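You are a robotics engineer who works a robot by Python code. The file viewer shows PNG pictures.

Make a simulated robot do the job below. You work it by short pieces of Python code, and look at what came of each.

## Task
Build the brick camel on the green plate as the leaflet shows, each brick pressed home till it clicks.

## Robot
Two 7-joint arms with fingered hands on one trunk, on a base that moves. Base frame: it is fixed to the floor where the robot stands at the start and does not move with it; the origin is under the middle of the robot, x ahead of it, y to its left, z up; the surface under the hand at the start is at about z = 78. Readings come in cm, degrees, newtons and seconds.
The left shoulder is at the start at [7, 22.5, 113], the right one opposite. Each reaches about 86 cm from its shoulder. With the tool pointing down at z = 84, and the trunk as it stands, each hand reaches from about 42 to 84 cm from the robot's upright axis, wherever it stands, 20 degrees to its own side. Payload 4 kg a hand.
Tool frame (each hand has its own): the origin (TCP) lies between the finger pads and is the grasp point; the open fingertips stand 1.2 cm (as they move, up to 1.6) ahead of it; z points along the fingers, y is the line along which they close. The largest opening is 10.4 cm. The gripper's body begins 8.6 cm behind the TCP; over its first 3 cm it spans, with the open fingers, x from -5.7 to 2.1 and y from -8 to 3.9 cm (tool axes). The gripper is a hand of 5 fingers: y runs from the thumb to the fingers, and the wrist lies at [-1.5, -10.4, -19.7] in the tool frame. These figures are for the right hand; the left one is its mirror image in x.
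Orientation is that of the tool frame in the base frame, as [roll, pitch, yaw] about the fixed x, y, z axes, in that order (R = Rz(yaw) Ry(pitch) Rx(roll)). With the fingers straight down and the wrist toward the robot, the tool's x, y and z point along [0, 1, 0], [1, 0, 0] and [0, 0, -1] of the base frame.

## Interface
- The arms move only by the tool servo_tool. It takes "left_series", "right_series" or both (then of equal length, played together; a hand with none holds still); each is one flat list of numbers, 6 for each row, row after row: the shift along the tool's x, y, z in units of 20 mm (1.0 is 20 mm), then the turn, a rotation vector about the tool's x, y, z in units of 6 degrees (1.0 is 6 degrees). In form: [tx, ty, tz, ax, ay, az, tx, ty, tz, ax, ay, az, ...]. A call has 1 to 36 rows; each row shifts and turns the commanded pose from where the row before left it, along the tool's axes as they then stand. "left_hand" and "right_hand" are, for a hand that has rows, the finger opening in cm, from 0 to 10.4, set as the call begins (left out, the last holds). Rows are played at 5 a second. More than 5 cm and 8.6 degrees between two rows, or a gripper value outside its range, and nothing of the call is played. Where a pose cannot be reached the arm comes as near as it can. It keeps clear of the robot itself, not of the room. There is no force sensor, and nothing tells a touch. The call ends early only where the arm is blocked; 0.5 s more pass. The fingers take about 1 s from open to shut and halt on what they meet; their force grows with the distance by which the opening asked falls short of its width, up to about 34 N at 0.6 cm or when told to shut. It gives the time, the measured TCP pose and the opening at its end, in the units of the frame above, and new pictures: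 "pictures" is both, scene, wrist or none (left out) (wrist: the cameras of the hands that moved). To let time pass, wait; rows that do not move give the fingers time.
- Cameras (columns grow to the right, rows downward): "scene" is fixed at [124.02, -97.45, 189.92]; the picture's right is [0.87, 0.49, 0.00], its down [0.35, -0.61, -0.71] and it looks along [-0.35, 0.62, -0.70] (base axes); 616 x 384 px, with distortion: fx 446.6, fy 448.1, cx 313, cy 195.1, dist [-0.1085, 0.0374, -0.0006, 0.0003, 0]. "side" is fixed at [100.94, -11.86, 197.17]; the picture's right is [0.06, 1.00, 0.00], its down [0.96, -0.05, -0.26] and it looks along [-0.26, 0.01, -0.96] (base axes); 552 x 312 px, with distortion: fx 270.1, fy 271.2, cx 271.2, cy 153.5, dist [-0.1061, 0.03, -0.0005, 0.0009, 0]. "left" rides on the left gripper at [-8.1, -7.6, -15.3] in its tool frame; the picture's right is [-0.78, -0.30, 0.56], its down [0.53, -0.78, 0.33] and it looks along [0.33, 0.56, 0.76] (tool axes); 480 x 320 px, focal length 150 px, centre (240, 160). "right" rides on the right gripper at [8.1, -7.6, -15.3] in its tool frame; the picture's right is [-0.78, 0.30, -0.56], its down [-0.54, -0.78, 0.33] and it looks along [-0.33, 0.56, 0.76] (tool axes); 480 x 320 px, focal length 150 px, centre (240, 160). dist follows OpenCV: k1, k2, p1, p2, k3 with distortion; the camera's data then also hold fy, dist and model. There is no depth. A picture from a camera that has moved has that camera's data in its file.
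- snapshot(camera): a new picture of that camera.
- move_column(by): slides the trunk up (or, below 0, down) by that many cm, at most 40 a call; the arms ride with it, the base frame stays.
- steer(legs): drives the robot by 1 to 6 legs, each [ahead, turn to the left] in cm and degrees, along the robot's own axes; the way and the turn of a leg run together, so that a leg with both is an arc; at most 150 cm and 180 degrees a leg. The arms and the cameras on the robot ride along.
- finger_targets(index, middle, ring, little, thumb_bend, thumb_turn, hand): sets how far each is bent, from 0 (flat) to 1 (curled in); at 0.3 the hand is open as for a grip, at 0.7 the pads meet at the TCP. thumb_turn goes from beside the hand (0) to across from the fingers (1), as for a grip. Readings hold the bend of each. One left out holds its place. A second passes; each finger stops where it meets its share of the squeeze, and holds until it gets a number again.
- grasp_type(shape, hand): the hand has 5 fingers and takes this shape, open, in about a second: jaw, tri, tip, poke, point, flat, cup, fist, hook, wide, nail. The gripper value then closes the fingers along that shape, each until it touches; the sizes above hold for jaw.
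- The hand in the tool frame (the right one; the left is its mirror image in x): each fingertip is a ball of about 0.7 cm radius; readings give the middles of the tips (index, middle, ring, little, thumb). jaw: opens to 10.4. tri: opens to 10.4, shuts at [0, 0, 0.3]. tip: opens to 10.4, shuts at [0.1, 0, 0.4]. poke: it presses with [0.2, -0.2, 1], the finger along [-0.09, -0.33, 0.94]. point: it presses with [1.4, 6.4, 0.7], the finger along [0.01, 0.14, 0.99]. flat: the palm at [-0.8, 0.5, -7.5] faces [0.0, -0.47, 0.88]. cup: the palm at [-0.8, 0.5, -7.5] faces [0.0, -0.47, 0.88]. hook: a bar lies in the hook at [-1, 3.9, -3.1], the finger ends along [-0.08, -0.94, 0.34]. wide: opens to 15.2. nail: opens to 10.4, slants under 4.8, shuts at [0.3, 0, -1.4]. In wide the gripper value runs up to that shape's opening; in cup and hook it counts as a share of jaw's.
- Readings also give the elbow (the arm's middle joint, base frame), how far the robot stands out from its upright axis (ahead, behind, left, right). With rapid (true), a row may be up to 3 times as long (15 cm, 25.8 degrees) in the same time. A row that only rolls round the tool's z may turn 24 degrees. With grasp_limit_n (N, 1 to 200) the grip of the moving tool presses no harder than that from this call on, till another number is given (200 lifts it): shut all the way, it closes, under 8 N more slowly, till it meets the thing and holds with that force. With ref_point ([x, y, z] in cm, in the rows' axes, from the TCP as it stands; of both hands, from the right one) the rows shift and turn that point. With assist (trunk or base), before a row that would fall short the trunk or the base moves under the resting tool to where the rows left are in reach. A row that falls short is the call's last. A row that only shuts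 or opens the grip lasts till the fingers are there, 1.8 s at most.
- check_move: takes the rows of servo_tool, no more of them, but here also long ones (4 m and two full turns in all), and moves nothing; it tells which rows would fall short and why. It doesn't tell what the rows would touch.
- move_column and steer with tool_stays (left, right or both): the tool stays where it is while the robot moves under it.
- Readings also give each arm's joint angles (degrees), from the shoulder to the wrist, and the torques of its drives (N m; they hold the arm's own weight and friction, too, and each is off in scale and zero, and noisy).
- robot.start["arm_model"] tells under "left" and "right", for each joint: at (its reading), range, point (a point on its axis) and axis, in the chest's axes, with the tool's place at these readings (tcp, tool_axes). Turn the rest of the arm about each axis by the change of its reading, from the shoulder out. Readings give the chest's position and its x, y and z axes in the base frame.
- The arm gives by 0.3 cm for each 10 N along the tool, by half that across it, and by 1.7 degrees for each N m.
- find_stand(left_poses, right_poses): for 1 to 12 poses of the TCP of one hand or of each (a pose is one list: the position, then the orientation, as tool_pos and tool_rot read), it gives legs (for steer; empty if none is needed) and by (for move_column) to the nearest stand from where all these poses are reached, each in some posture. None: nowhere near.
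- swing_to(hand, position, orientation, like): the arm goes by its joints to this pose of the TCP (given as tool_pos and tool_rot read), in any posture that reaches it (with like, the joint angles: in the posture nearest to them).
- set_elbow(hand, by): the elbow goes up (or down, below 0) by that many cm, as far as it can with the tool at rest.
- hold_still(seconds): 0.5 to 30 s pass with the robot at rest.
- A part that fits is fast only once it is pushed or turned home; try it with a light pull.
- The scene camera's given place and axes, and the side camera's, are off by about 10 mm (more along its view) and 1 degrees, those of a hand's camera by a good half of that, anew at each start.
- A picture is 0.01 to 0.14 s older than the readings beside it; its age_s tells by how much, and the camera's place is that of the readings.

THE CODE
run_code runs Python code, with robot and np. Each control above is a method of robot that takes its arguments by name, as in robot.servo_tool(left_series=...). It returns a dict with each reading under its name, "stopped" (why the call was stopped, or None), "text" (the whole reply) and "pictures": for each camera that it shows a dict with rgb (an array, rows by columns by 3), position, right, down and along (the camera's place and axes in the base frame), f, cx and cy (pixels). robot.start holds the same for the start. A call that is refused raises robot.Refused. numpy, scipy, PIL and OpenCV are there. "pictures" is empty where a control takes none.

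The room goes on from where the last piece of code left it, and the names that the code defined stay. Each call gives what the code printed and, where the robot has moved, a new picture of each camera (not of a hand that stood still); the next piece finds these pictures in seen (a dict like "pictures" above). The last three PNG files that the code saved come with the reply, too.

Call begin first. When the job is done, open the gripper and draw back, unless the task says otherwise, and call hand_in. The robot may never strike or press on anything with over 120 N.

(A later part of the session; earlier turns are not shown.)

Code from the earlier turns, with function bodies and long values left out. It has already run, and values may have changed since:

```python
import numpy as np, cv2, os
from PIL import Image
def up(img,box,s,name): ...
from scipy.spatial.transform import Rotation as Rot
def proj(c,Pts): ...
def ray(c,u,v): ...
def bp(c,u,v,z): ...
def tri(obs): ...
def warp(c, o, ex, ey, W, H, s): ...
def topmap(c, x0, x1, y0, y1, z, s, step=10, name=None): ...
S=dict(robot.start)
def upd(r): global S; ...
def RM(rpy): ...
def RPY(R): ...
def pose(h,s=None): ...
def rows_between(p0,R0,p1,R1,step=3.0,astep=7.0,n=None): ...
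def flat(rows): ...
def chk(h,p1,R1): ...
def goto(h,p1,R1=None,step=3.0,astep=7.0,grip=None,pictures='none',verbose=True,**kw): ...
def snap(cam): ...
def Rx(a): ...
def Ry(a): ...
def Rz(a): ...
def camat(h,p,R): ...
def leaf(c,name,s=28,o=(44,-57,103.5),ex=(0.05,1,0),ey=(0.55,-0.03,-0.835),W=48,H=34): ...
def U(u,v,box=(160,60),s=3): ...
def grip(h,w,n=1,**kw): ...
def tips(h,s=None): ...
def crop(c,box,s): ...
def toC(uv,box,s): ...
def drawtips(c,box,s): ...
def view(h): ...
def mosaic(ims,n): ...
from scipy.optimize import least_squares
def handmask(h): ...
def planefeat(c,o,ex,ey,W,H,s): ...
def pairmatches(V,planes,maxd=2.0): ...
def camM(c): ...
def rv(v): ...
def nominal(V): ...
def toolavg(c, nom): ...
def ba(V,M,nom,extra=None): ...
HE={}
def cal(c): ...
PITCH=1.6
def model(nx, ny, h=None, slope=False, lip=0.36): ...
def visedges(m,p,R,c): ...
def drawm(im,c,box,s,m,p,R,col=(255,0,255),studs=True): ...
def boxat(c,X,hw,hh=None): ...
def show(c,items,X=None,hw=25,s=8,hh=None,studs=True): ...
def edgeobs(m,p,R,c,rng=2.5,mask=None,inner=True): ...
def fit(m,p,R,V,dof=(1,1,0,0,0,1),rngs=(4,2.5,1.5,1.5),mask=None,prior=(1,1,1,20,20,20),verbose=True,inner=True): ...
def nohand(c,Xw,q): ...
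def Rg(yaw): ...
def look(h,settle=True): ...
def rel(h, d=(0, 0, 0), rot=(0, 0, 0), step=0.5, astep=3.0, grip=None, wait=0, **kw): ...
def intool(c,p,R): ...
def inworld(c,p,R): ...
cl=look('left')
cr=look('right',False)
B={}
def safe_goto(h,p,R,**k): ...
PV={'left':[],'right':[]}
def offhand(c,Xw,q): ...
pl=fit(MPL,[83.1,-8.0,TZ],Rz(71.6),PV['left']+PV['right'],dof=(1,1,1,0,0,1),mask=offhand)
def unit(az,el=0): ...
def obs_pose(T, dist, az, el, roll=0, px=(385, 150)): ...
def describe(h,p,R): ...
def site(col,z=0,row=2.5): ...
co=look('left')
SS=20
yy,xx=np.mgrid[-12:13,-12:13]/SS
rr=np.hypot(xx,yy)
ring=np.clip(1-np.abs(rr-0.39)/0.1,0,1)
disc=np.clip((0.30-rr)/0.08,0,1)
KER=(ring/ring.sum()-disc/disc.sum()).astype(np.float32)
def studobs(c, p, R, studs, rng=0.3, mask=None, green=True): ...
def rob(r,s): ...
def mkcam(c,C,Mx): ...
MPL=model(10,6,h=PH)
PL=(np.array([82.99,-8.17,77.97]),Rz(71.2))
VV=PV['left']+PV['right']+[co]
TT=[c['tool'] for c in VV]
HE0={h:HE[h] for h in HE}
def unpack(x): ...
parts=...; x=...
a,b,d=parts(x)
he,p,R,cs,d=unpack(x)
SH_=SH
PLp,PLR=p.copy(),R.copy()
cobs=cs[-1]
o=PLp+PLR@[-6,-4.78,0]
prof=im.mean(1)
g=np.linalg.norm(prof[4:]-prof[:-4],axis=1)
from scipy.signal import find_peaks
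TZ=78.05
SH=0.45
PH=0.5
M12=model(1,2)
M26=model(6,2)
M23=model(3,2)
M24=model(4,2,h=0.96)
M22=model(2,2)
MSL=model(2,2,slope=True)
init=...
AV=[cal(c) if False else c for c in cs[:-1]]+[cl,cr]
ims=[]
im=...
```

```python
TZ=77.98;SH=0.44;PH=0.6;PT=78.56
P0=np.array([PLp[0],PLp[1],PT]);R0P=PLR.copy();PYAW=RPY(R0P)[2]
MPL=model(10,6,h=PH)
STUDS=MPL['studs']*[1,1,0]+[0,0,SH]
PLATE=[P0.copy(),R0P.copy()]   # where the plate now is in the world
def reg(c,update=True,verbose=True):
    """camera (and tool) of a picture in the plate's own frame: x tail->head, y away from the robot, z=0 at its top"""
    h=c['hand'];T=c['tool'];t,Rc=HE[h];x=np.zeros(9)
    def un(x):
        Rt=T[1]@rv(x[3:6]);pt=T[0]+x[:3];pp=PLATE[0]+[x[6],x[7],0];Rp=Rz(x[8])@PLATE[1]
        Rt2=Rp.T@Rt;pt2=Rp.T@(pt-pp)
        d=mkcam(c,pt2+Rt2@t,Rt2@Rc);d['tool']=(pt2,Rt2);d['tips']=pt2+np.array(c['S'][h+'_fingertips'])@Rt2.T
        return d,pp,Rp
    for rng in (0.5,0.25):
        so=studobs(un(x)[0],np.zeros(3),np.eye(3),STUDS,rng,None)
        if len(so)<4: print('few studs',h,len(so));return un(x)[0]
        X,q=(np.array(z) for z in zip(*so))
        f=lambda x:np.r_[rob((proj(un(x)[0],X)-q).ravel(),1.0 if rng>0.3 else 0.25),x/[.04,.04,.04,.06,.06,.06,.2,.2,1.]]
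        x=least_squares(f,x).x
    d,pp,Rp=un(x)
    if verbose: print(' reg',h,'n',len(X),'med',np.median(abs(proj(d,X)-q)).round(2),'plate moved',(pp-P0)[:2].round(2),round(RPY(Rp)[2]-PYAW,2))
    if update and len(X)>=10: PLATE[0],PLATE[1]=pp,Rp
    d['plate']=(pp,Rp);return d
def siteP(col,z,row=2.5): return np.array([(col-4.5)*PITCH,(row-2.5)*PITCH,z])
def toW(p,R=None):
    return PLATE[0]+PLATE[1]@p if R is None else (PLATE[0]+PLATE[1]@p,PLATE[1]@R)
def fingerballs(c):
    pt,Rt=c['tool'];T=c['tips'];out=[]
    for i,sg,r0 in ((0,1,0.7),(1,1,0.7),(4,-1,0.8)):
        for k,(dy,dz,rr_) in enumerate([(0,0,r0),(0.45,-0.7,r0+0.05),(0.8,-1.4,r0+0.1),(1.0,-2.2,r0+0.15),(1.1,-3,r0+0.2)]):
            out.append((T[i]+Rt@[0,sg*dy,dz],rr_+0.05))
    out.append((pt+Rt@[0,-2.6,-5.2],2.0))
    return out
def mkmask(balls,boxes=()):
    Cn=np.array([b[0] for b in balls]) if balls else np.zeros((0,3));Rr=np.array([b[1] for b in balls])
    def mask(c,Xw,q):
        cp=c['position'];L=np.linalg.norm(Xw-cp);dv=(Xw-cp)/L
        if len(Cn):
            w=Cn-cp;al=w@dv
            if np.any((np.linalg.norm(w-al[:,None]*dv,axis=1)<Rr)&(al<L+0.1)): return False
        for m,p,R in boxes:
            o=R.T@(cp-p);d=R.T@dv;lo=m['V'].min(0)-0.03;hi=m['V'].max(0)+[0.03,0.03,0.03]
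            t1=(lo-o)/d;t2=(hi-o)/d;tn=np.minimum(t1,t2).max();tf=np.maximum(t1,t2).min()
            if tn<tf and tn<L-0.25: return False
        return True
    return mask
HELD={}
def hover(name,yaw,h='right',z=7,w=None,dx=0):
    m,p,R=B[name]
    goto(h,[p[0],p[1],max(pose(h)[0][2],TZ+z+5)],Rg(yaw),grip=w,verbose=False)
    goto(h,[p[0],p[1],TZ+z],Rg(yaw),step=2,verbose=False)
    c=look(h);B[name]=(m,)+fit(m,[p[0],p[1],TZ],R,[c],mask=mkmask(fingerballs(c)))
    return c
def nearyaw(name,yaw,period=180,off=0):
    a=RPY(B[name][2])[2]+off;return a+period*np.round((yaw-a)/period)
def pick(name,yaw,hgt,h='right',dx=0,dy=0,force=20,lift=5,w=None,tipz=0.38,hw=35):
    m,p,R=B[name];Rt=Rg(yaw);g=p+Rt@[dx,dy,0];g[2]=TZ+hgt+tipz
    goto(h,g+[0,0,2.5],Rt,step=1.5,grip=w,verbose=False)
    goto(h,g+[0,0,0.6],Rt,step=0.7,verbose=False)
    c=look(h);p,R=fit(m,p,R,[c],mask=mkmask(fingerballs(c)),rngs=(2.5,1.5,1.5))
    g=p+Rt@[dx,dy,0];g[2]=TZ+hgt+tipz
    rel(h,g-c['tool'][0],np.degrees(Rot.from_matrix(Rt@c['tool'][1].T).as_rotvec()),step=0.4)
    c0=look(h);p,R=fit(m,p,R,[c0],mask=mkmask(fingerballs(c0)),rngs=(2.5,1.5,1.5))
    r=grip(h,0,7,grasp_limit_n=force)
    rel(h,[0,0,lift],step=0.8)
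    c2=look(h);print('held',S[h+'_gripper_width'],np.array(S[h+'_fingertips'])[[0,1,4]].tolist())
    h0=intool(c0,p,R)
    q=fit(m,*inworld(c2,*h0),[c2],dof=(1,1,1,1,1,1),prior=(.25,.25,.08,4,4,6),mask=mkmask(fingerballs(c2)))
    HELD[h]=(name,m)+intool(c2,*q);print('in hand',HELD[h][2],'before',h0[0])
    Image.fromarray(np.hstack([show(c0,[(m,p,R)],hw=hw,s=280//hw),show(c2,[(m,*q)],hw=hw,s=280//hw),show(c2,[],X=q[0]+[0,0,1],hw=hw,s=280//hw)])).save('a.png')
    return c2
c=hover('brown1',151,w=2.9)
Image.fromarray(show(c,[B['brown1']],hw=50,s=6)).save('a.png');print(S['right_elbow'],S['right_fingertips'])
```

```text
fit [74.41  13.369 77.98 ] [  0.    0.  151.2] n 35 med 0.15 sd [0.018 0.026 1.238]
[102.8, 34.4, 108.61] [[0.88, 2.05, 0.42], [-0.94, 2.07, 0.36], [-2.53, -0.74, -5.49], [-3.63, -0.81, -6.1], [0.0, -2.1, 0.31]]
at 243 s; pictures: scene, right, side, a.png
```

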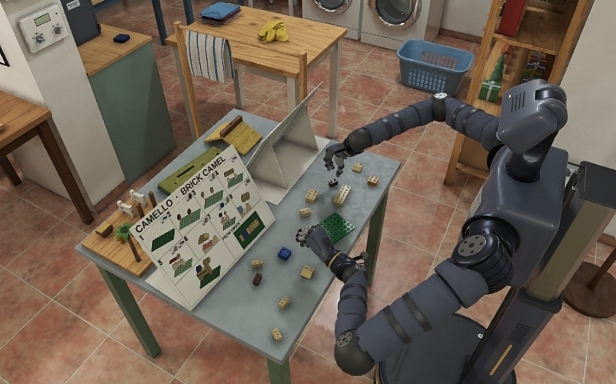

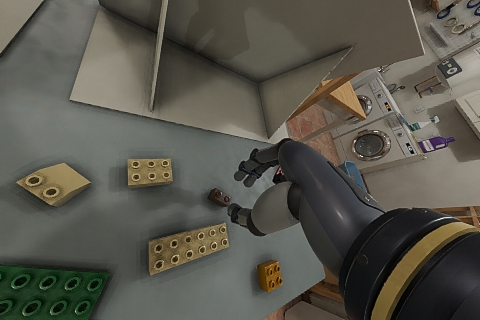

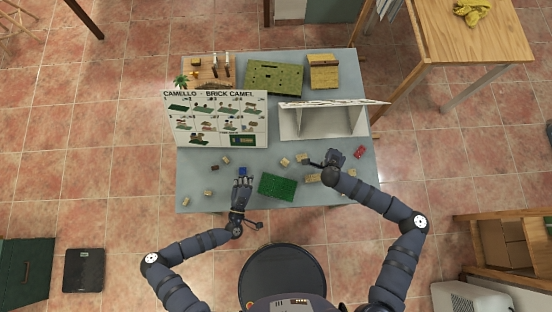

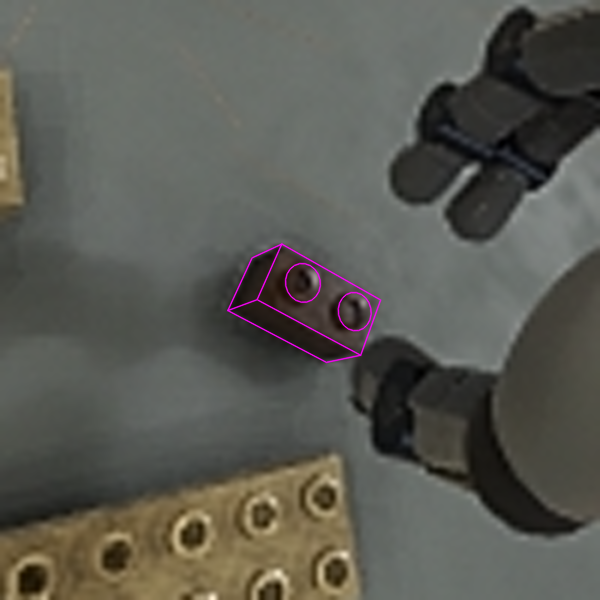

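```python
c=pick('brown1',151.2,1.3,force=15)
```

```text
fit [74.297 13.346 77.98 ] [  0.    0.  150.5] n 36 med 0.13 sd [0.017 0.018 1.126]
fit [74.406 13.29  77.98 ] [  0.    0.  149.6] n 34 med 0.07 sd [0.017 0.017 1.173]
held 0.9 [[0.77, 1.0, 0.59], [-0.74, 1.16, 0.42], [0.02, -1.47, 0.33]]
fit [74.588 13.397 82.83 ] [  0.3   0.7 154.1] n 28 med 0.07 sd [0.024 0.048 0.077 1.119 1.345 1.39 ]
in hand [-0.093 -0.19   1.712] before [-0.038 -0.024  1.701]
at 252 s; pictures: scene, right, side, a.png
```

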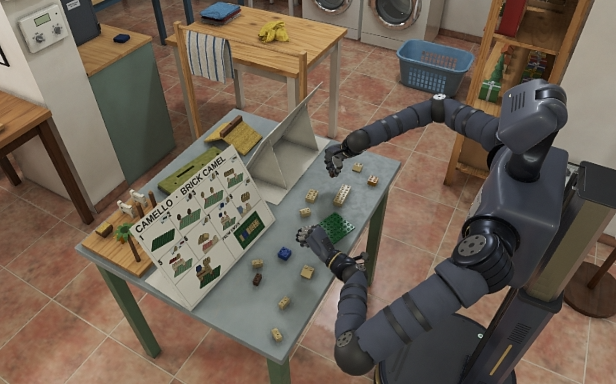

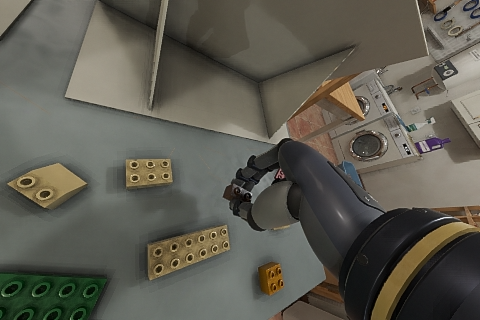

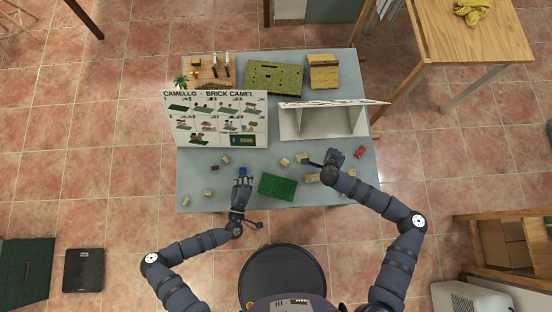

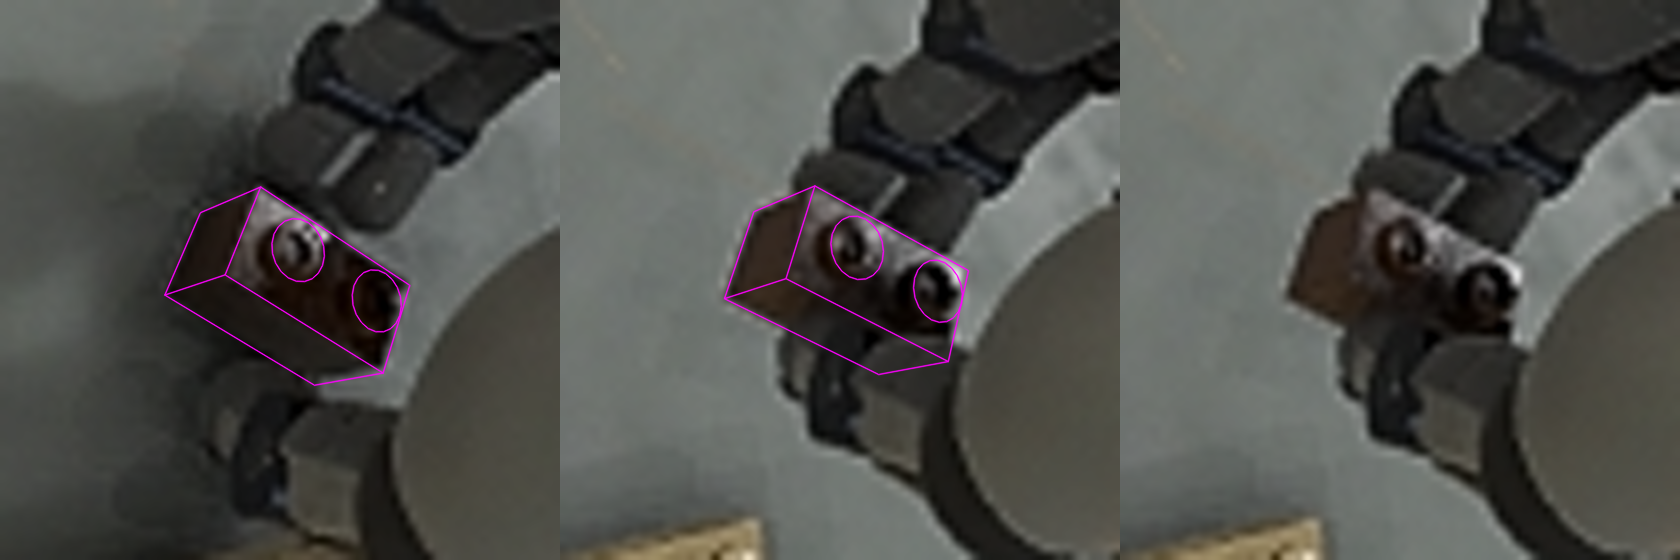

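```python
BUILT={}
def toolfor(h,pb,Rb):
    _,m,ph,Rh=HELD[h];Rt=Rb@Rh.T;return pb-Rt@ph,Rt
def upright(c,X,hw=4.0,hh=3.0,s=70):
    # a virtual upright camera aimed at X
    w=X-c['position'];L=np.linalg.norm(w);w/=L;ex=np.cross(w,[0,0,1]);ex/=np.linalg.norm(ex);ey=np.cross(w,ex)
    im=warp(c,X-hw*ex-hh*ey,ex,ey,2*hw,2*hh,s)
    return im,dict(position=c['position'],right=ex,down=ey,along=w,f=L*s,cx=hw*s,cy=hh*s)
def ushow(c,X,items,hw=4.0,hh=3.0,s=70,gain=1.4):
    im,v=upright(c,X,hw,hh,s);im=np.clip(255*(im/255.*gain)**0.85,0,255).astype(np.uint8)
    for it in items: drawm(im,v,(0,0),1,*it[:3],col=it[3] if len(it)>3 else (255,0,255))
    return im
def measure(tp,tR,h='right',prior=(.15,.15,.15,3,3,4),save=True,obs=True,rngs=(3,2,1.5,1.5)):
    name,m,ph,Rh=HELD[h];o='left' if h=='right' else 'right'
    c=reg(look(h));V=[c]
    if obs: V.append(reg(look(o,False)))
    mask=mkmask(fingerballs(c),list(BUILT.values()))
    p,R=fit(m,*inworld(c,ph,Rh),V,dof=(1,1,1,1,1,1),prior=prior,mask=mask,rngs=rngs,verbose=False)
    HELD[h]=(name,m)+intool(c,p,R)
    e=p-tp;er=np.degrees(Rot.from_matrix(R@tR.T).as_rotvec())
    print('off target',e.round(3),'turn',er.round(1),'| in hand',HELD[h][2].round(2),'tool',c['tool'][0].round(2),'w',S[h+'_gripper_width'])
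    if save:
        X=tp+[0,0,1.0];hw=max(3.6,m['nx']*0.8+1.6);s=int(270/hw)
        Image.fromarray(mosaic([ushow(v,X,it,hw,hw*0.75,s) for it in ([(m,p,R)],[]) for v in V],len(V))).save('a.png')
    return c,V,p,R
def movetool(h,c,pt,Rt,step=0.3,astep=2.0,wait=0,**kw):
    # move from the pose seen in c to (pt,Rt), both in the plate's frame
    rows=rows_between(c['tool'][0],c['tool'][1],pt,Rt,step,astep)+[[0]*6]*wait
    return upd(robot.servo_tool(**{h+'_series':flat(rows)},**kw))
def align(c,tp,tR,dz,h='right',**kw):
    return movetool(h,c,*toolfor(h,tp+[0,0,dz],tR),**kw)
def carry(tp,tR,h='right',zc=10,dz=1.6):
    pt,Rt=toW(*toolfor(h,tp+[0,0,dz],tR));p,R=pose(h);z=max(PT+zc,pt[2]+2)
    if p[2]<z: goto(h,[p[0],p[1],z],R,step=2,verbose=False)
    ok=safe_goto(h,[pt[0],pt[1],z],Rt,step=2.5,verbose=False)
    if ok: ok=safe_goto(h,pt,Rt,step=1.2)
    return ok
tp,tR=siteP(6,0),Rz(180)
carry(tp,tR)
c,V,p,R=measure(tp,tR)
```

```text
right at [83.77 -6.14 81.69] [179.3   0.9 -22.5] err [-0.09 -0.04 -0.18] 0.64 w 0.9
 reg right n 37 med 0.07 plate moved [-0.04 -0.01] -0.15
 reg left n 32 med 0.09 plate moved [ 0.01 -0.02] -0.07
off target [0.048 0.088 1.476] turn [-1.2 -0.7 -0.1] | in hand [-0.05 -0.19  1.7 ] tool [2.27 0.02 3.18] w 0.9
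at 258 s; pictures: scene, right, side, a.png
```

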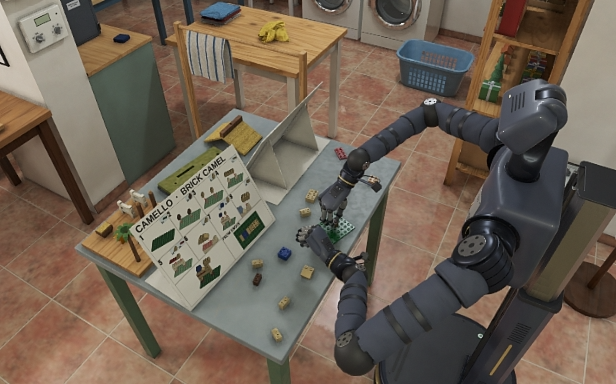

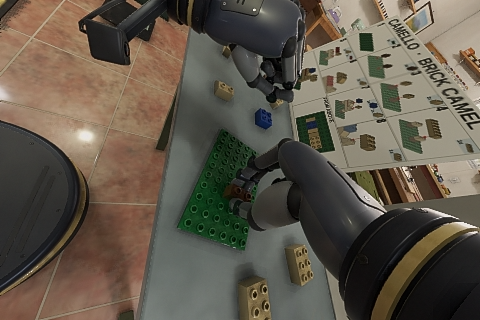

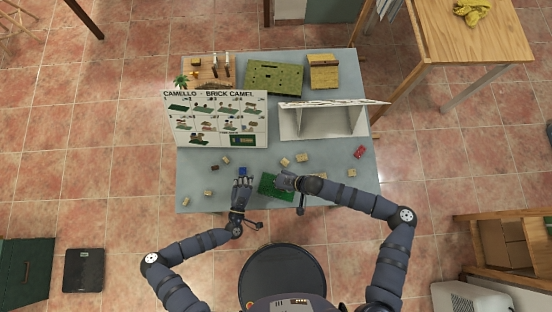

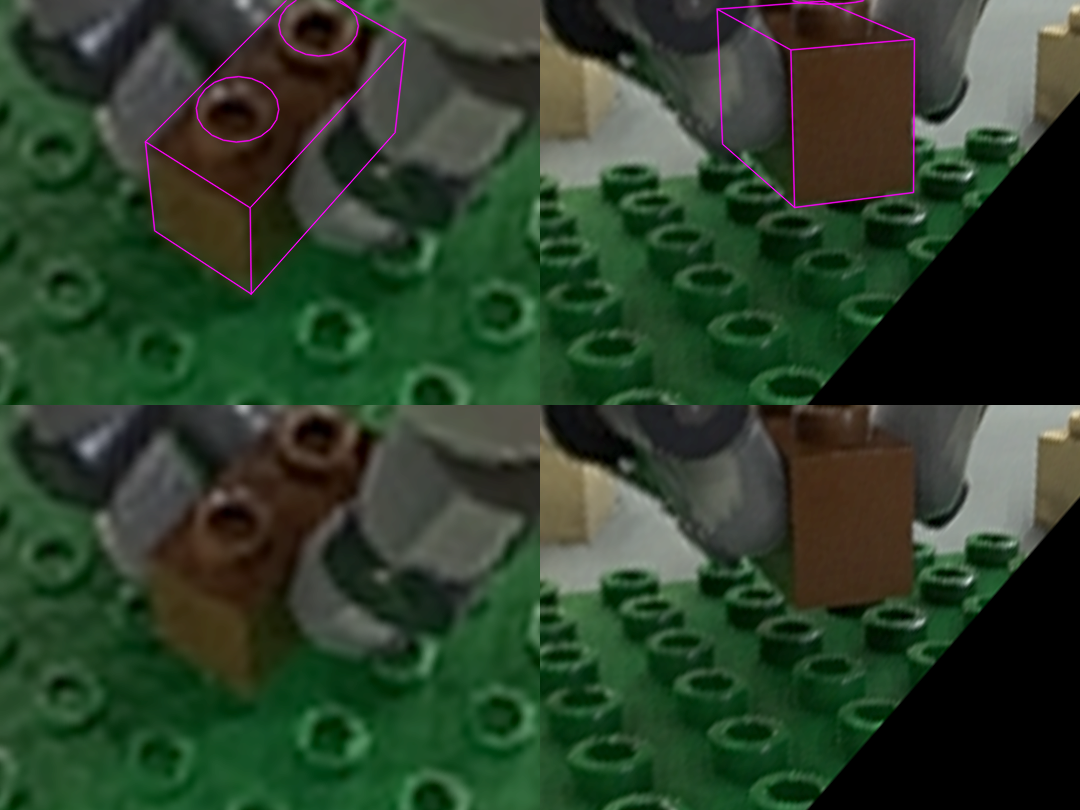

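```python
def fit(m,p,R,V,dof=(1,1,0,0,0,1),rngs=(4,2.5,1.5,1.5),mask=None,prior=(1,1,1,20,20,20),verbose=True,inner=True,studs=True):
    p=np.array(p,float);idx=np.nonzero(dof)[0];p0,R0=p.copy(),R.copy();x=np.zeros(len(idx));piv=np.array([0,0,m['h']/2])
    def ps(x):
        d=np.zeros(6);d[idx]=x;Rn=rv(d[3:])@R0;return p0+d[:3]+R0@piv-Rn@piv,Rn
    def smask(c,Xw,q):
        dv=c['position']-Xw
        if dv[2]/np.linalg.norm(dv)<0.35: return False
        return mask is None or all(mask(c,Xw+e,q) for e in ([.35,0,0],[-.35,0,0],[0,.35,0],[0,-.35,0]))
    for rng in rngs:
        O=[edgeobs(m,*ps(x),c,rng,mask,inner) for c in V]
        O=[(c,)+tuple(np.array(z) for z in zip(*o)) for c,o in zip(V,O) if o]
        Q=[studobs(c,*ps(x),m['studs']+[0,0,SH],0.2,smask,green=False) if studs and rng<2.6 else [] for c in V]
        Q=[(c,)+tuple(np.array(z) for z in zip(*o)) for c,o in zip(V,Q) if o]
        def res(x):
            pp,RR=ps(x);sg=0.25*rng
            r=[rob(((proj(c,pp+X@RR.T)-q)*n).sum(1)*w,sg) for c,X,q,n,w in O]+[1.5*rob((proj(c,pp+X@RR.T)-q).ravel(),sg) for c,X,q in Q]
            return np.concatenate(r+[x/np.array(prior)[idx]])
        s=least_squares(res,x);x=s.x
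    pp,RR=ps(x)
    r=np.concatenate([((proj(c,pp+X@RR.T)-q)*n).sum(1) for c,X,q,n,w in O])
    global FITQ;FITQ=dict(n=len(r),med=np.median(abs(r)).round(2),sd=np.sqrt(np.diag(np.linalg.inv(s.jac.T@s.jac))).round(3),studs=[(proj(c,pp+X@RR.T)-q).round(1).tolist() for c,X,q in Q])
    if verbose: print('fit',pp,RPY(RR).round(1),'n',len(r),'med',FITQ['med'],'sd',FITQ['sd'])
    return pp,RR
def measure(tp,tR,h='right',prior=(.15,.15,.15,3,3,4),save='a.png',obs=True,rngs=(3,2,1.5,1.5)):
    name,m,ph,Rh=HELD[h];o='left' if h=='right' else 'right'
    c=reg(look(h),verbose=False);V=[c]
    if obs: V.append(reg(look(o,False),verbose=False))
    mask=mkmask(fingerballs(c),list(BUILT.values()))
    p,R=fit(m,*inworld(c,ph,Rh),V,dof=(1,1,1,1,1,1),prior=prior,mask=mask,rngs=rngs,verbose=False)
    HELD[h]=(name,m)+intool(c,p,R)
    e=p-tp;er=np.degrees(Rot.from_matrix(R@tR.T).as_rotvec())
    print('off',e.round(3),'turn',er.round(1),'| in hand',HELD[h][2].round(2),'tool',c['tool'][0].round(2),'w',S[h+'_gripper_width'],'| plate',(PLATE[0]-P0)[:2].round(2),round(RPY(PLATE[1])[2]-PYAW,1),'| n',FITQ['n'],FITQ['med'])
    if save:
        X=p+[0,0,0.7];hw=max(3.6,m['nx']*0.8+1.6);s=int(270/hw)
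        Image.fromarray(mosaic([ushow(v,X,it,hw,hw*0.75,s) for it in ([(m,p,R)],[]) for v in V],len(V))).save(save)
    return c,V,p,R
c,V,p,R=measure(tp,tR,save=None);print(FITQ)
align(c,tp,tR,0.9)
c,V,p,R=measure(tp,tR,save=None)
align(c,tp,tR,0.6)
c,V,p,R=measure(tp,tR);print(FITQ)
```

```text
off [0.05  0.085 1.491] turn [-0.7 -0.8 -0.2] | in hand [-0.04 -0.19  1.68] tool [2.28 0.03 3.18] w 0.9 | plate [ 0.01 -0.02] -0.1 | n 130 0.17
{'n': 130, 'med': np.float64(0.17), 'sd': array([0.017, 0.021, 0.017, 0.713, 0.449, 0.615]), 'studs': [[[0.7, 0.1]]]}
off [-0.021 -0.003  0.869] turn [ 0.2 -0.8  1.5] | in hand [-0.09 -0.18  1.67] tool [ 2.23 -0.13  2.54] w 0.91 | plate [ 0.   -0.02] -0.1 | n 136 0.14
off [0.047 0.101 0.661] turn [ 0.7 -0.8 -2. ] | in hand [-0.12 -0.22  1.7 ] tool [ 2.28 -0.05  2.36] w 0.91 | plate [-0.   -0.02] -0.1 | n 119 0.22
{'n': 119, 'med': np.float64(0.22), 'sd': array([0.021, 0.023, 0.022, 0.933, 0.543, 0.788]), 'studs': [[[0.6, -0.0]]]}
at 260 s; pictures: scene, right, side, a.png
```

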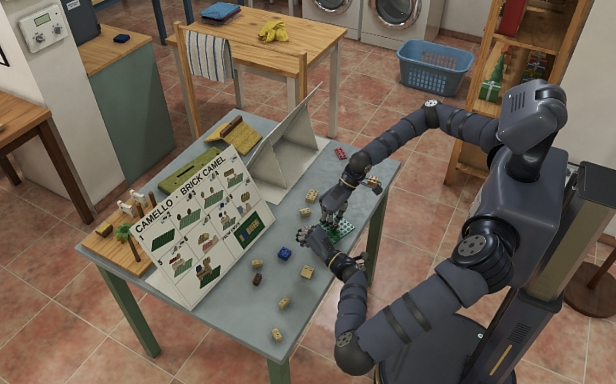

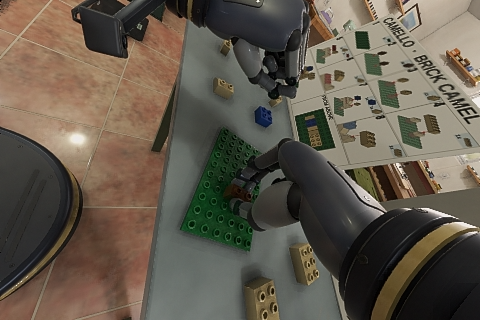

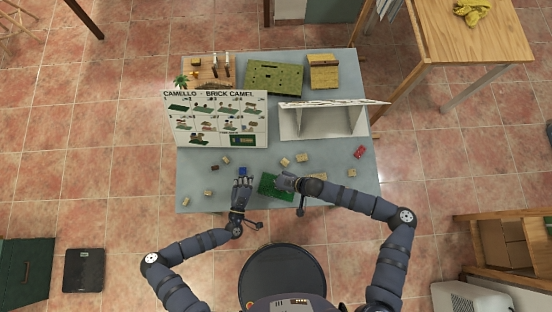

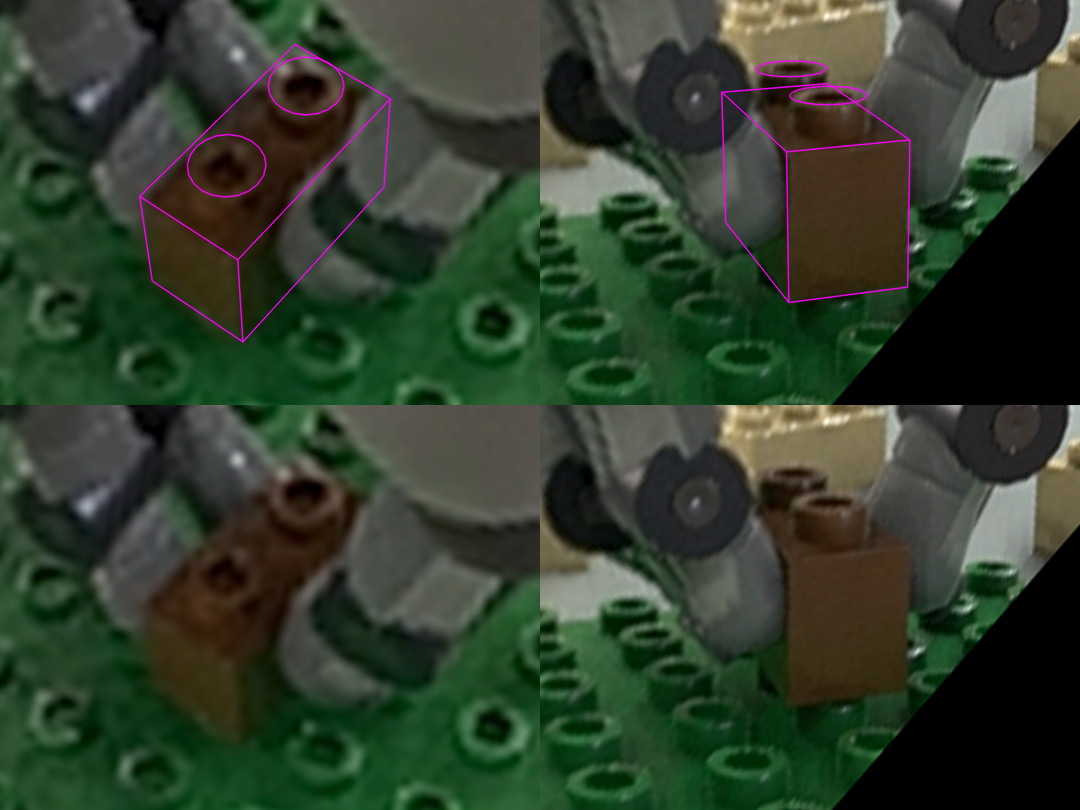

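```python
HV={'left':[],'right':[]}
def totool(v,c,boxes):
    pt,Rt=c['tool'];d=mkcam(v,Rt.T@(v['position']-pt),Rt.T@camM(v))
    d['mask']=mkmask([(Rt.T@(b-pt),r_) for b,r_ in fingerballs(c)],[(m,)+intool(c,p,R) for m,p,R in boxes]);return d
def measure(tp,tR,h='right',prior=(.15,.15,.15,3,3,4),save='a.png',obs=True,rngs=(3,2,1.5,1.5),pool=4):
    name,m,ph,Rh=HELD[h];o='left' if h=='right' else 'right'
    c=reg(look(h),verbose=False);V=[c]
    if obs: V.append(reg(look(o,False),verbose=False))
    HV[h]=(HV[h]+[[totool(v,c,BUILT.values()) for v in V]])[-pool:]
    ph,Rh=fit(m,ph,Rh,sum(HV[h],[]),dof=(1,1,1,1,1,1),prior=prior,mask=lambda c,X,q:c['mask'](c,X,q),rngs=rngs,verbose=False)
    HELD[h]=(name,m,ph,Rh);p,R=inworld(c,ph,Rh)
    e=p-tp;er=np.degrees(Rot.from_matrix(R@tR.T).as_rotvec())
    print('off',e.round(3),'turn',er.round(1),'| in hand',ph.round(2),'tool',c['tool'][0].round(2),'w',S[h+'_gripper_width'],'| plate',(PLATE[0]-P0)[:2].round(2),round(RPY(PLATE[1])[2]-PYAW,1),'| n',FITQ['n'],FITQ['med'])
    if save:
        X=p+[0,0,0.7];hw=max(3.6,m['nx']*0.8+1.6);s=int(270/hw)
        Image.fromarray(mosaic([ushow(v,X,it,hw,hw*0.75,s) for it in ([(m,p,R)],[]) for v in V],len(V))).save(save)
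    return c,V,p,R
c,V,p,R=measure(tp,tR,save=None)
for dz in (1.0,0.8,0.6):
    align(c,tp,tR,dz)
    c,V,p,R=measure(tp,tR)
print(FITQ)
```

```text
off [0.03  0.1   0.637] turn [ 0.  -0.4 -1.7] | in hand [-0.12 -0.21  1.71] tool [ 2.26 -0.05  2.35] w 0.91 | plate [ 0.   -0.02] -0.1 | n 120 0.18
off [-0.036  0.001  1.015] turn [ 0.5  0.2 -0.2] | in hand [-0.13 -0.21  1.69] tool [ 2.22 -0.15  2.71] w 0.91 | plate [ 0.01 -0.02] -0.1 | n 243 0.22
off [-0.005 -0.106  0.761] turn [-1.   0.5  0.5] | in hand [-0.1  -0.21  1.69] tool [ 2.26 -0.21  2.45] w 0.91 | plate [ 0.   -0.02] -0.1 | n 381 0.24
off [0.029 0.088 0.601] turn [-0.7 -0.2 -0.3] | in hand [-0.08 -0.22  1.69] tool [ 2.26 -0.04  2.29] w 0.9 | plate [ 0.   -0.02] -0.1 | n 507 0.32
{'n': 507, 'med': np.float64(0.32), 'sd': array([0.013, 0.01 , 0.013, 0.283, 0.499, 0.37 ]), 'studs': []}
at 264 s; pictures: scene, side, a.png
```

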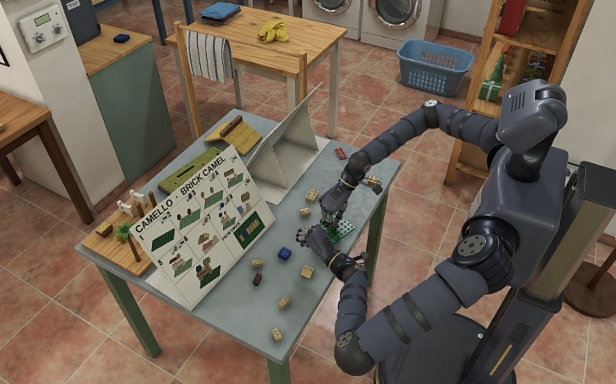

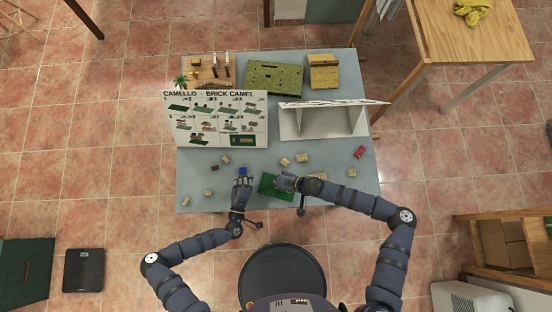

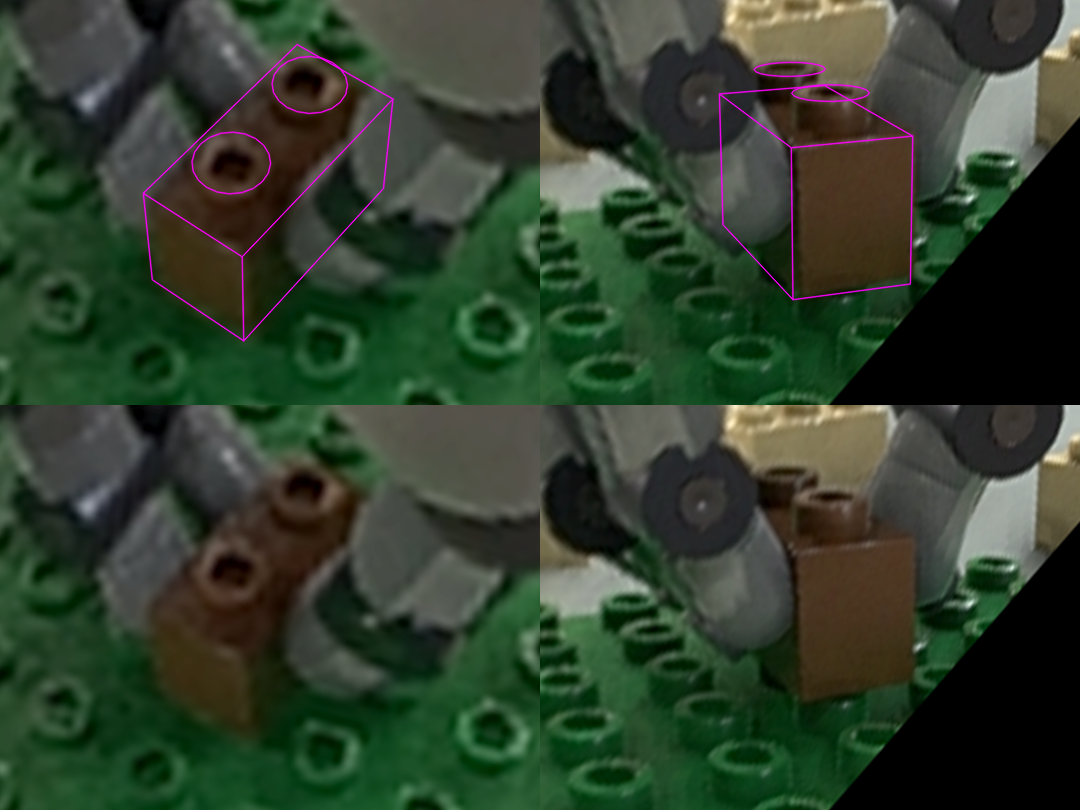

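```python
for i in range(3): c,V,p,R=measure(tp,tR,save=None,pool=1)
print('zero rows')
for i in range(3):
    upd(robot.servo_tool(right_series=[0.]*6));c,V,p,R=measure(tp,tR,save=None,pool=1)
print('up and down')
for dz in (0.2,0.2,-0.2,-0.2):
    rel('right',[0,0,dz]);c,V,p,R=measure(tp,tR,save=None,pool=1)
```

```text
off [0.041 0.114 0.631] turn [-0.7 -0.9  3. ] | in hand [-0.1  -0.22  1.66] tool [ 2.26 -0.03  2.3 ] w 0.91 | plate [ 0.01 -0.02] -0.1 | n 127 0.13
off [0.031 0.107 0.662] turn [ 0.9 -1.   3.3] | in hand [-0.1  -0.21  1.63] tool [ 2.27 -0.03  2.29] w 0.91 | plate [ 0.01 -0.02] -0.1 | n 129 0.14
off [0.034 0.112 0.671] turn [ 1.2 -1.1  3.3] | in hand [-0.1  -0.21  1.62] tool [ 2.27 -0.03  2.29] w 0.91 | plate [ 0.01 -0.02] -0.1 | n 135 0.12
zero rows
off [0.03  0.062 0.634] turn [ 0.2 -0.3  1.1] | in hand [-0.05 -0.22  1.66] tool [ 2.26 -0.03  2.29] w 0.92 | plate [ 0.01 -0.02] -0.1 | n 135 0.12
off [0.031 0.064 0.631] turn [ 0.1 -0.3  1.2] | in hand [-0.06 -0.22  1.66] tool [ 2.26 -0.03  2.3 ] w 0.92 | plate [ 0.01 -0.02] -0.1 | n 135 0.13
off [0.029 0.056 0.632] turn [ 0.  -0.2  1.2] | in hand [-0.05 -0.21  1.66] tool [ 2.26 -0.03  2.29] w 0.92 | plate [ 0.01 -0.02] -0.1 | n 134 0.12
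up and down
off [0.007 0.064 0.742] turn [-0.4  0.3  1.5] | in hand [-0.04 -0.2   1.66] tool [ 2.26 -0.01  2.41] w 0.92 | plate [ 0.   -0.02] -0.1 | n 135 0.1
off [0.044 0.046 0.961] turn [-0.5  0.5  1.2] | in hand [-0.03 -0.2   1.65] tool [ 2.29 -0.03  2.61] w 0.92 | plate [ 0.01 -0.03] -0.1 | n 130 0.13
off [-0.003  0.028  0.738] turn [ 1.  -1.   2.8] | in hand [-0.02 -0.17  1.66] tool [ 2.28 -0.03  2.4 ] w 0.83 | plate [-0.   -0.02] -0.1 | n 139 0.15
off [ 0.064 -0.038  0.539] turn [-0.3 -0.7  3. ] | in hand [ 0.02 -0.16  1.7 ] tool [ 2.35 -0.07  2.24] w 0.83 | plate [ 0.   -0.02] -0.1 | n 131 0.13
at 273 s; pictures: scene, side
```

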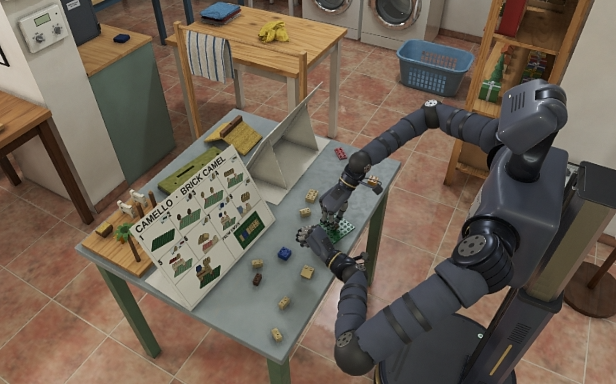

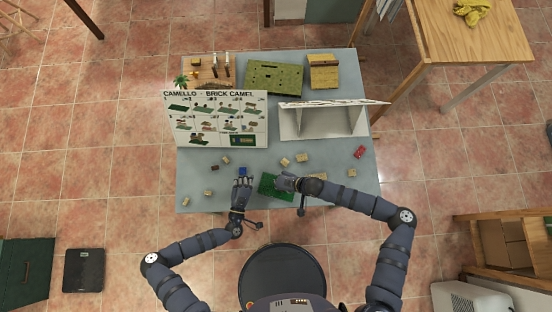

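```python
def meas(**k): 
    global c,V,p,R
    k.setdefault('pool',1);c,V,p,R=measure(tp,tR,**k)
align(c,tp,tR,0.55);meas(save=None)
align(c,tp,tR,0.25,step=0.1);meas(save='a.png')
def down(d,h='right',step=0.1,wait=1):
    return movetool(h,c,c['tool'][0]-[0,0,d],c['tool'][1],step=step,wait=wait)
print(S['right_joint torques'])
down(0.3);meas(save='b.png');print(S['right_joint torques'])
```

```text
off [-0.006  0.026  0.602] turn [ 0.7 -1.  -1.3] | in hand [-0.04 -0.2   1.69] tool [ 2.26 -0.07  2.3 ] w 0.86 | plate [-0.   -0.02] -0.1 | n 123 0.17
off [ 0.058 -0.024  0.271] turn [-1.7  1.3 -2.9] | in hand [ 0.03 -0.29  1.67] tool [ 2.28 -0.01  1.96] w 0.92 | plate [-0.14 -0.06] -0.1 | n 120 0.22
[18.9, -2.02, 8.04, 0.18, 0.06, 0.2, 0.27]
off [-0.032 -0.006  0.247] turn [-1.4  2.2  1.7] | in hand [ 0.01 -0.19  1.68] tool [ 2.29 -0.03  1.93] w 0.93 | plate [-0.1  -0.06] 0.2 | n 111 0.15
[17.28, -1.75, 6.95, -0.6, 0.13, 0.07, 0.16]
at 277 s; pictures: scene, right, side, a.png, b.png
```

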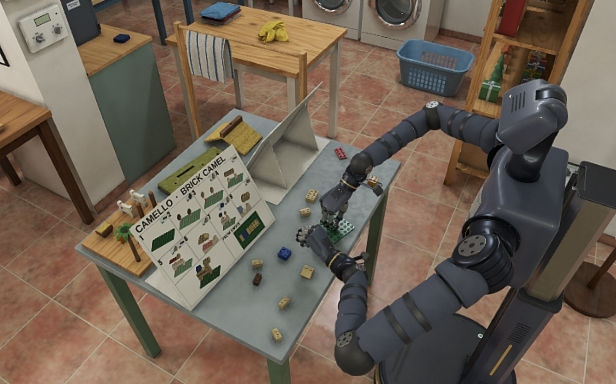

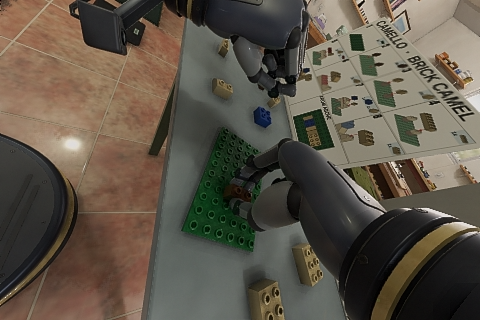

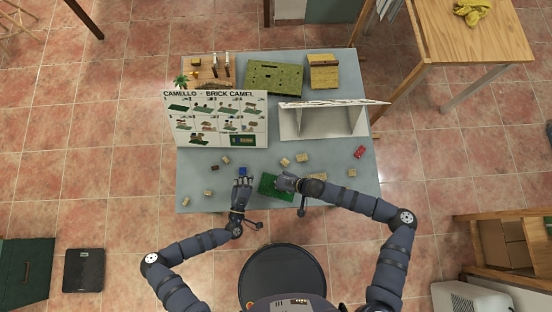

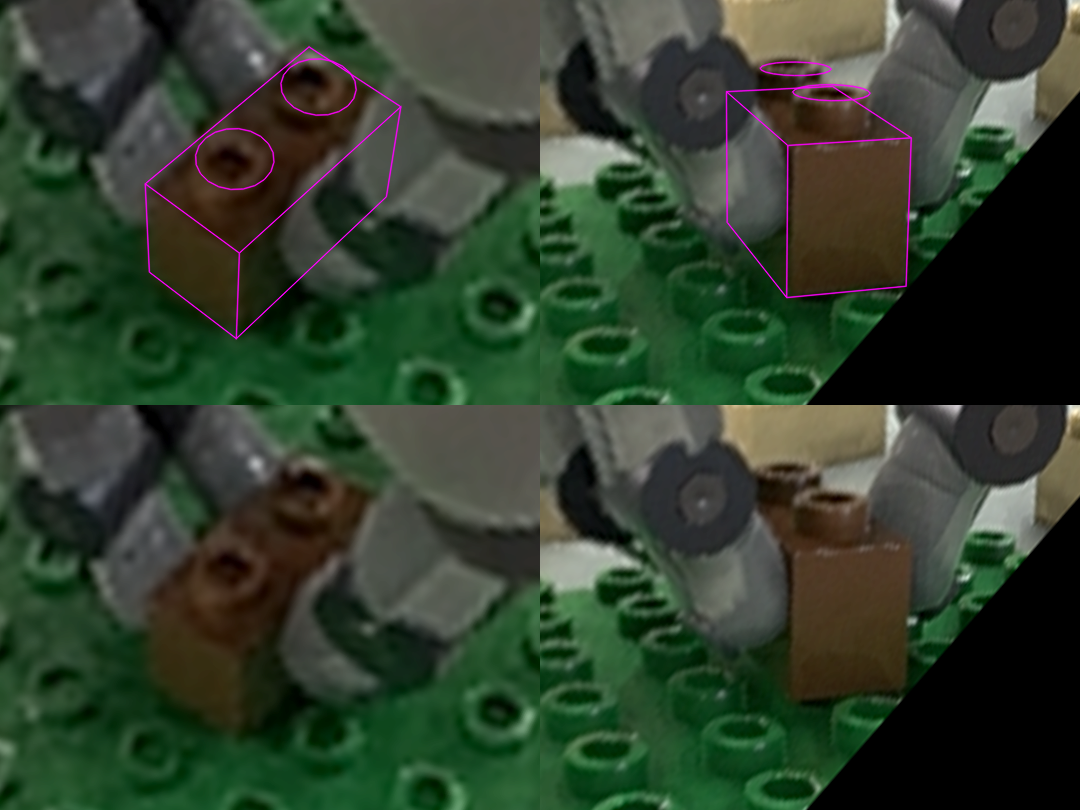

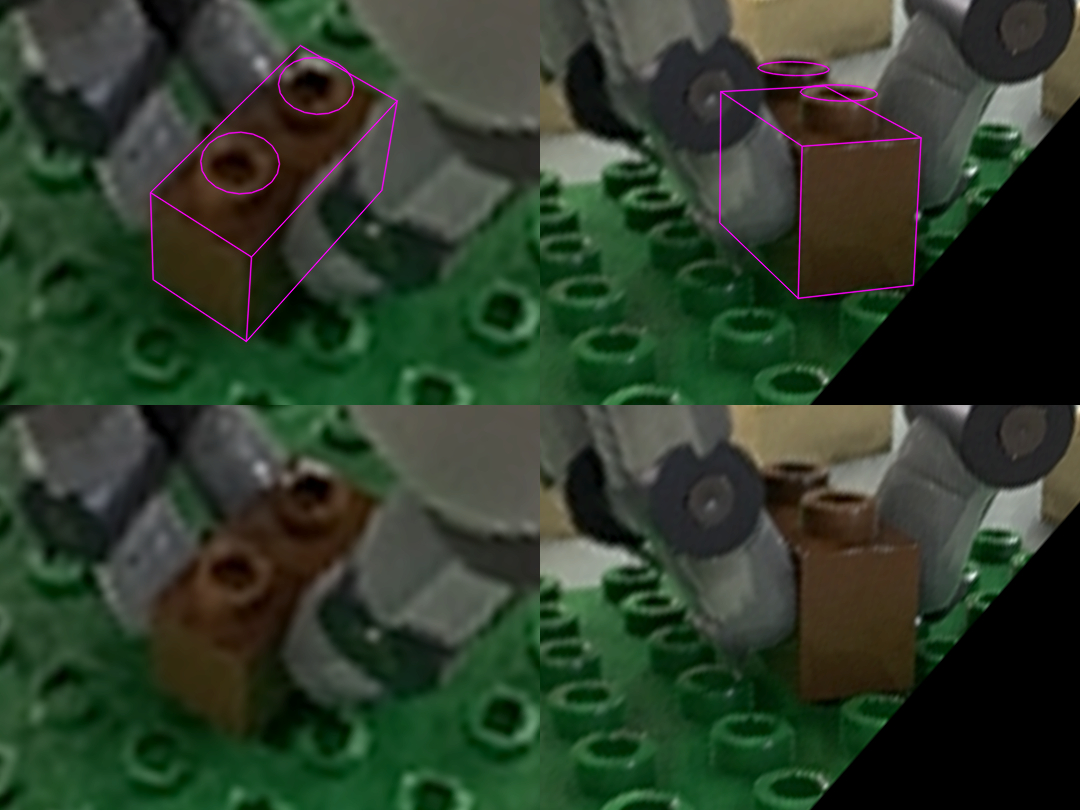

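```python
down(0.3);meas(save='a.png');print(S['right_joint torques'],c['tips'][[0,1,4]])
```

```text
off [-0.019  0.015  0.098] turn [-0.9  1.3  0.9] | in hand [-0.02 -0.21  1.63] tool [ 2.27 -0.03  1.73] w 0.91 | plate [-0.09 -0.01] 0.1 | n 109 0.17
[16.67, -1.93, 5.98, -0.32, 0.04, -0.12, 0.17] [[ 1.322 -0.867  1.331]
 [ 1.35   0.984  1.519]
 [ 3.766 -0.094  1.417]]
at 279 s; pictures: scene, side, a.png
```

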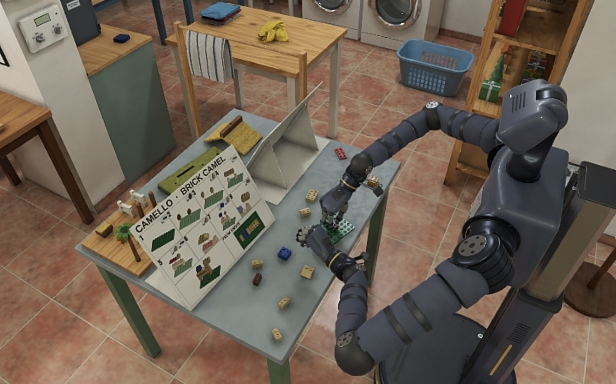

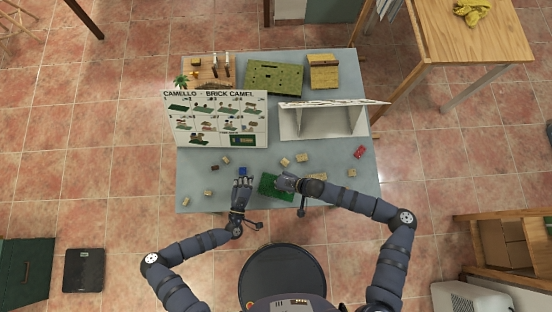

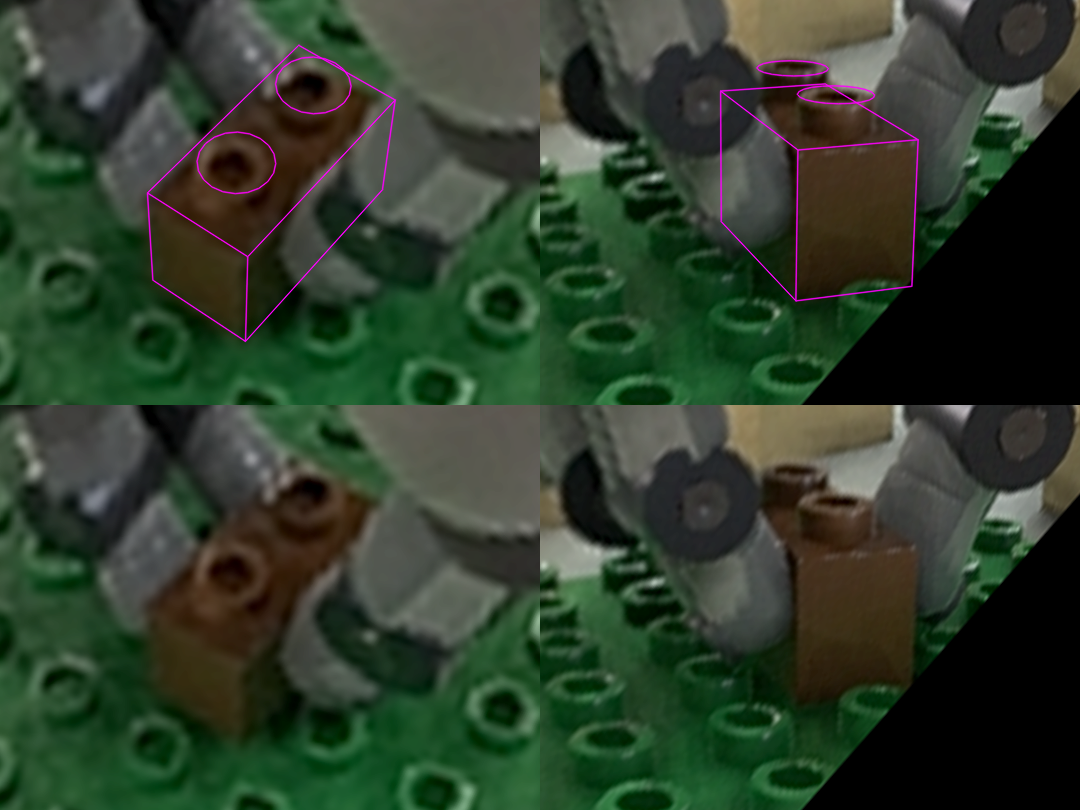

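```python
down(0.3);meas(save='a.png');print(S['right_joint torques'],c['tips'][[0,1,4]])
down(0.3);meas(save='b.png');print(S['right_joint torques'],c['tips'][[0,1,4]])
```

```text
off [-0.015  0.031  0.129] turn [-0.1  0.9  1.1] | in hand [-0.04 -0.21  1.59] tool [ 2.28 -0.03  1.73] w 0.92 | plate [-0.06 -0.1 ] 0.1 | n 109 0.22
[13.58, -2.85, 3.59, -0.84, -0.03, -0.15, 0.15] [[ 1.191 -0.803  1.333]
 [ 1.396  0.995  1.389]
 [ 3.729 -0.13   1.439]]
off [-0.014  0.03   0.126] turn [-0.1 -0.   0.7] | in hand [-0.1  -0.18  1.61] tool [ 2.3  -0.09  1.74] w 0.92 | plate [-0.06 -0.12] 0.2 | n 113 0.24
[12.34, -1.66, 2.43, -1.24, -0.19, -0.46, 0.01] [[ 1.172 -0.767  1.433]
 [ 1.419  0.93   1.403]
 [ 3.754 -0.189  1.451]]
at 282 s; pictures: scene, side, a.png, b.png
```

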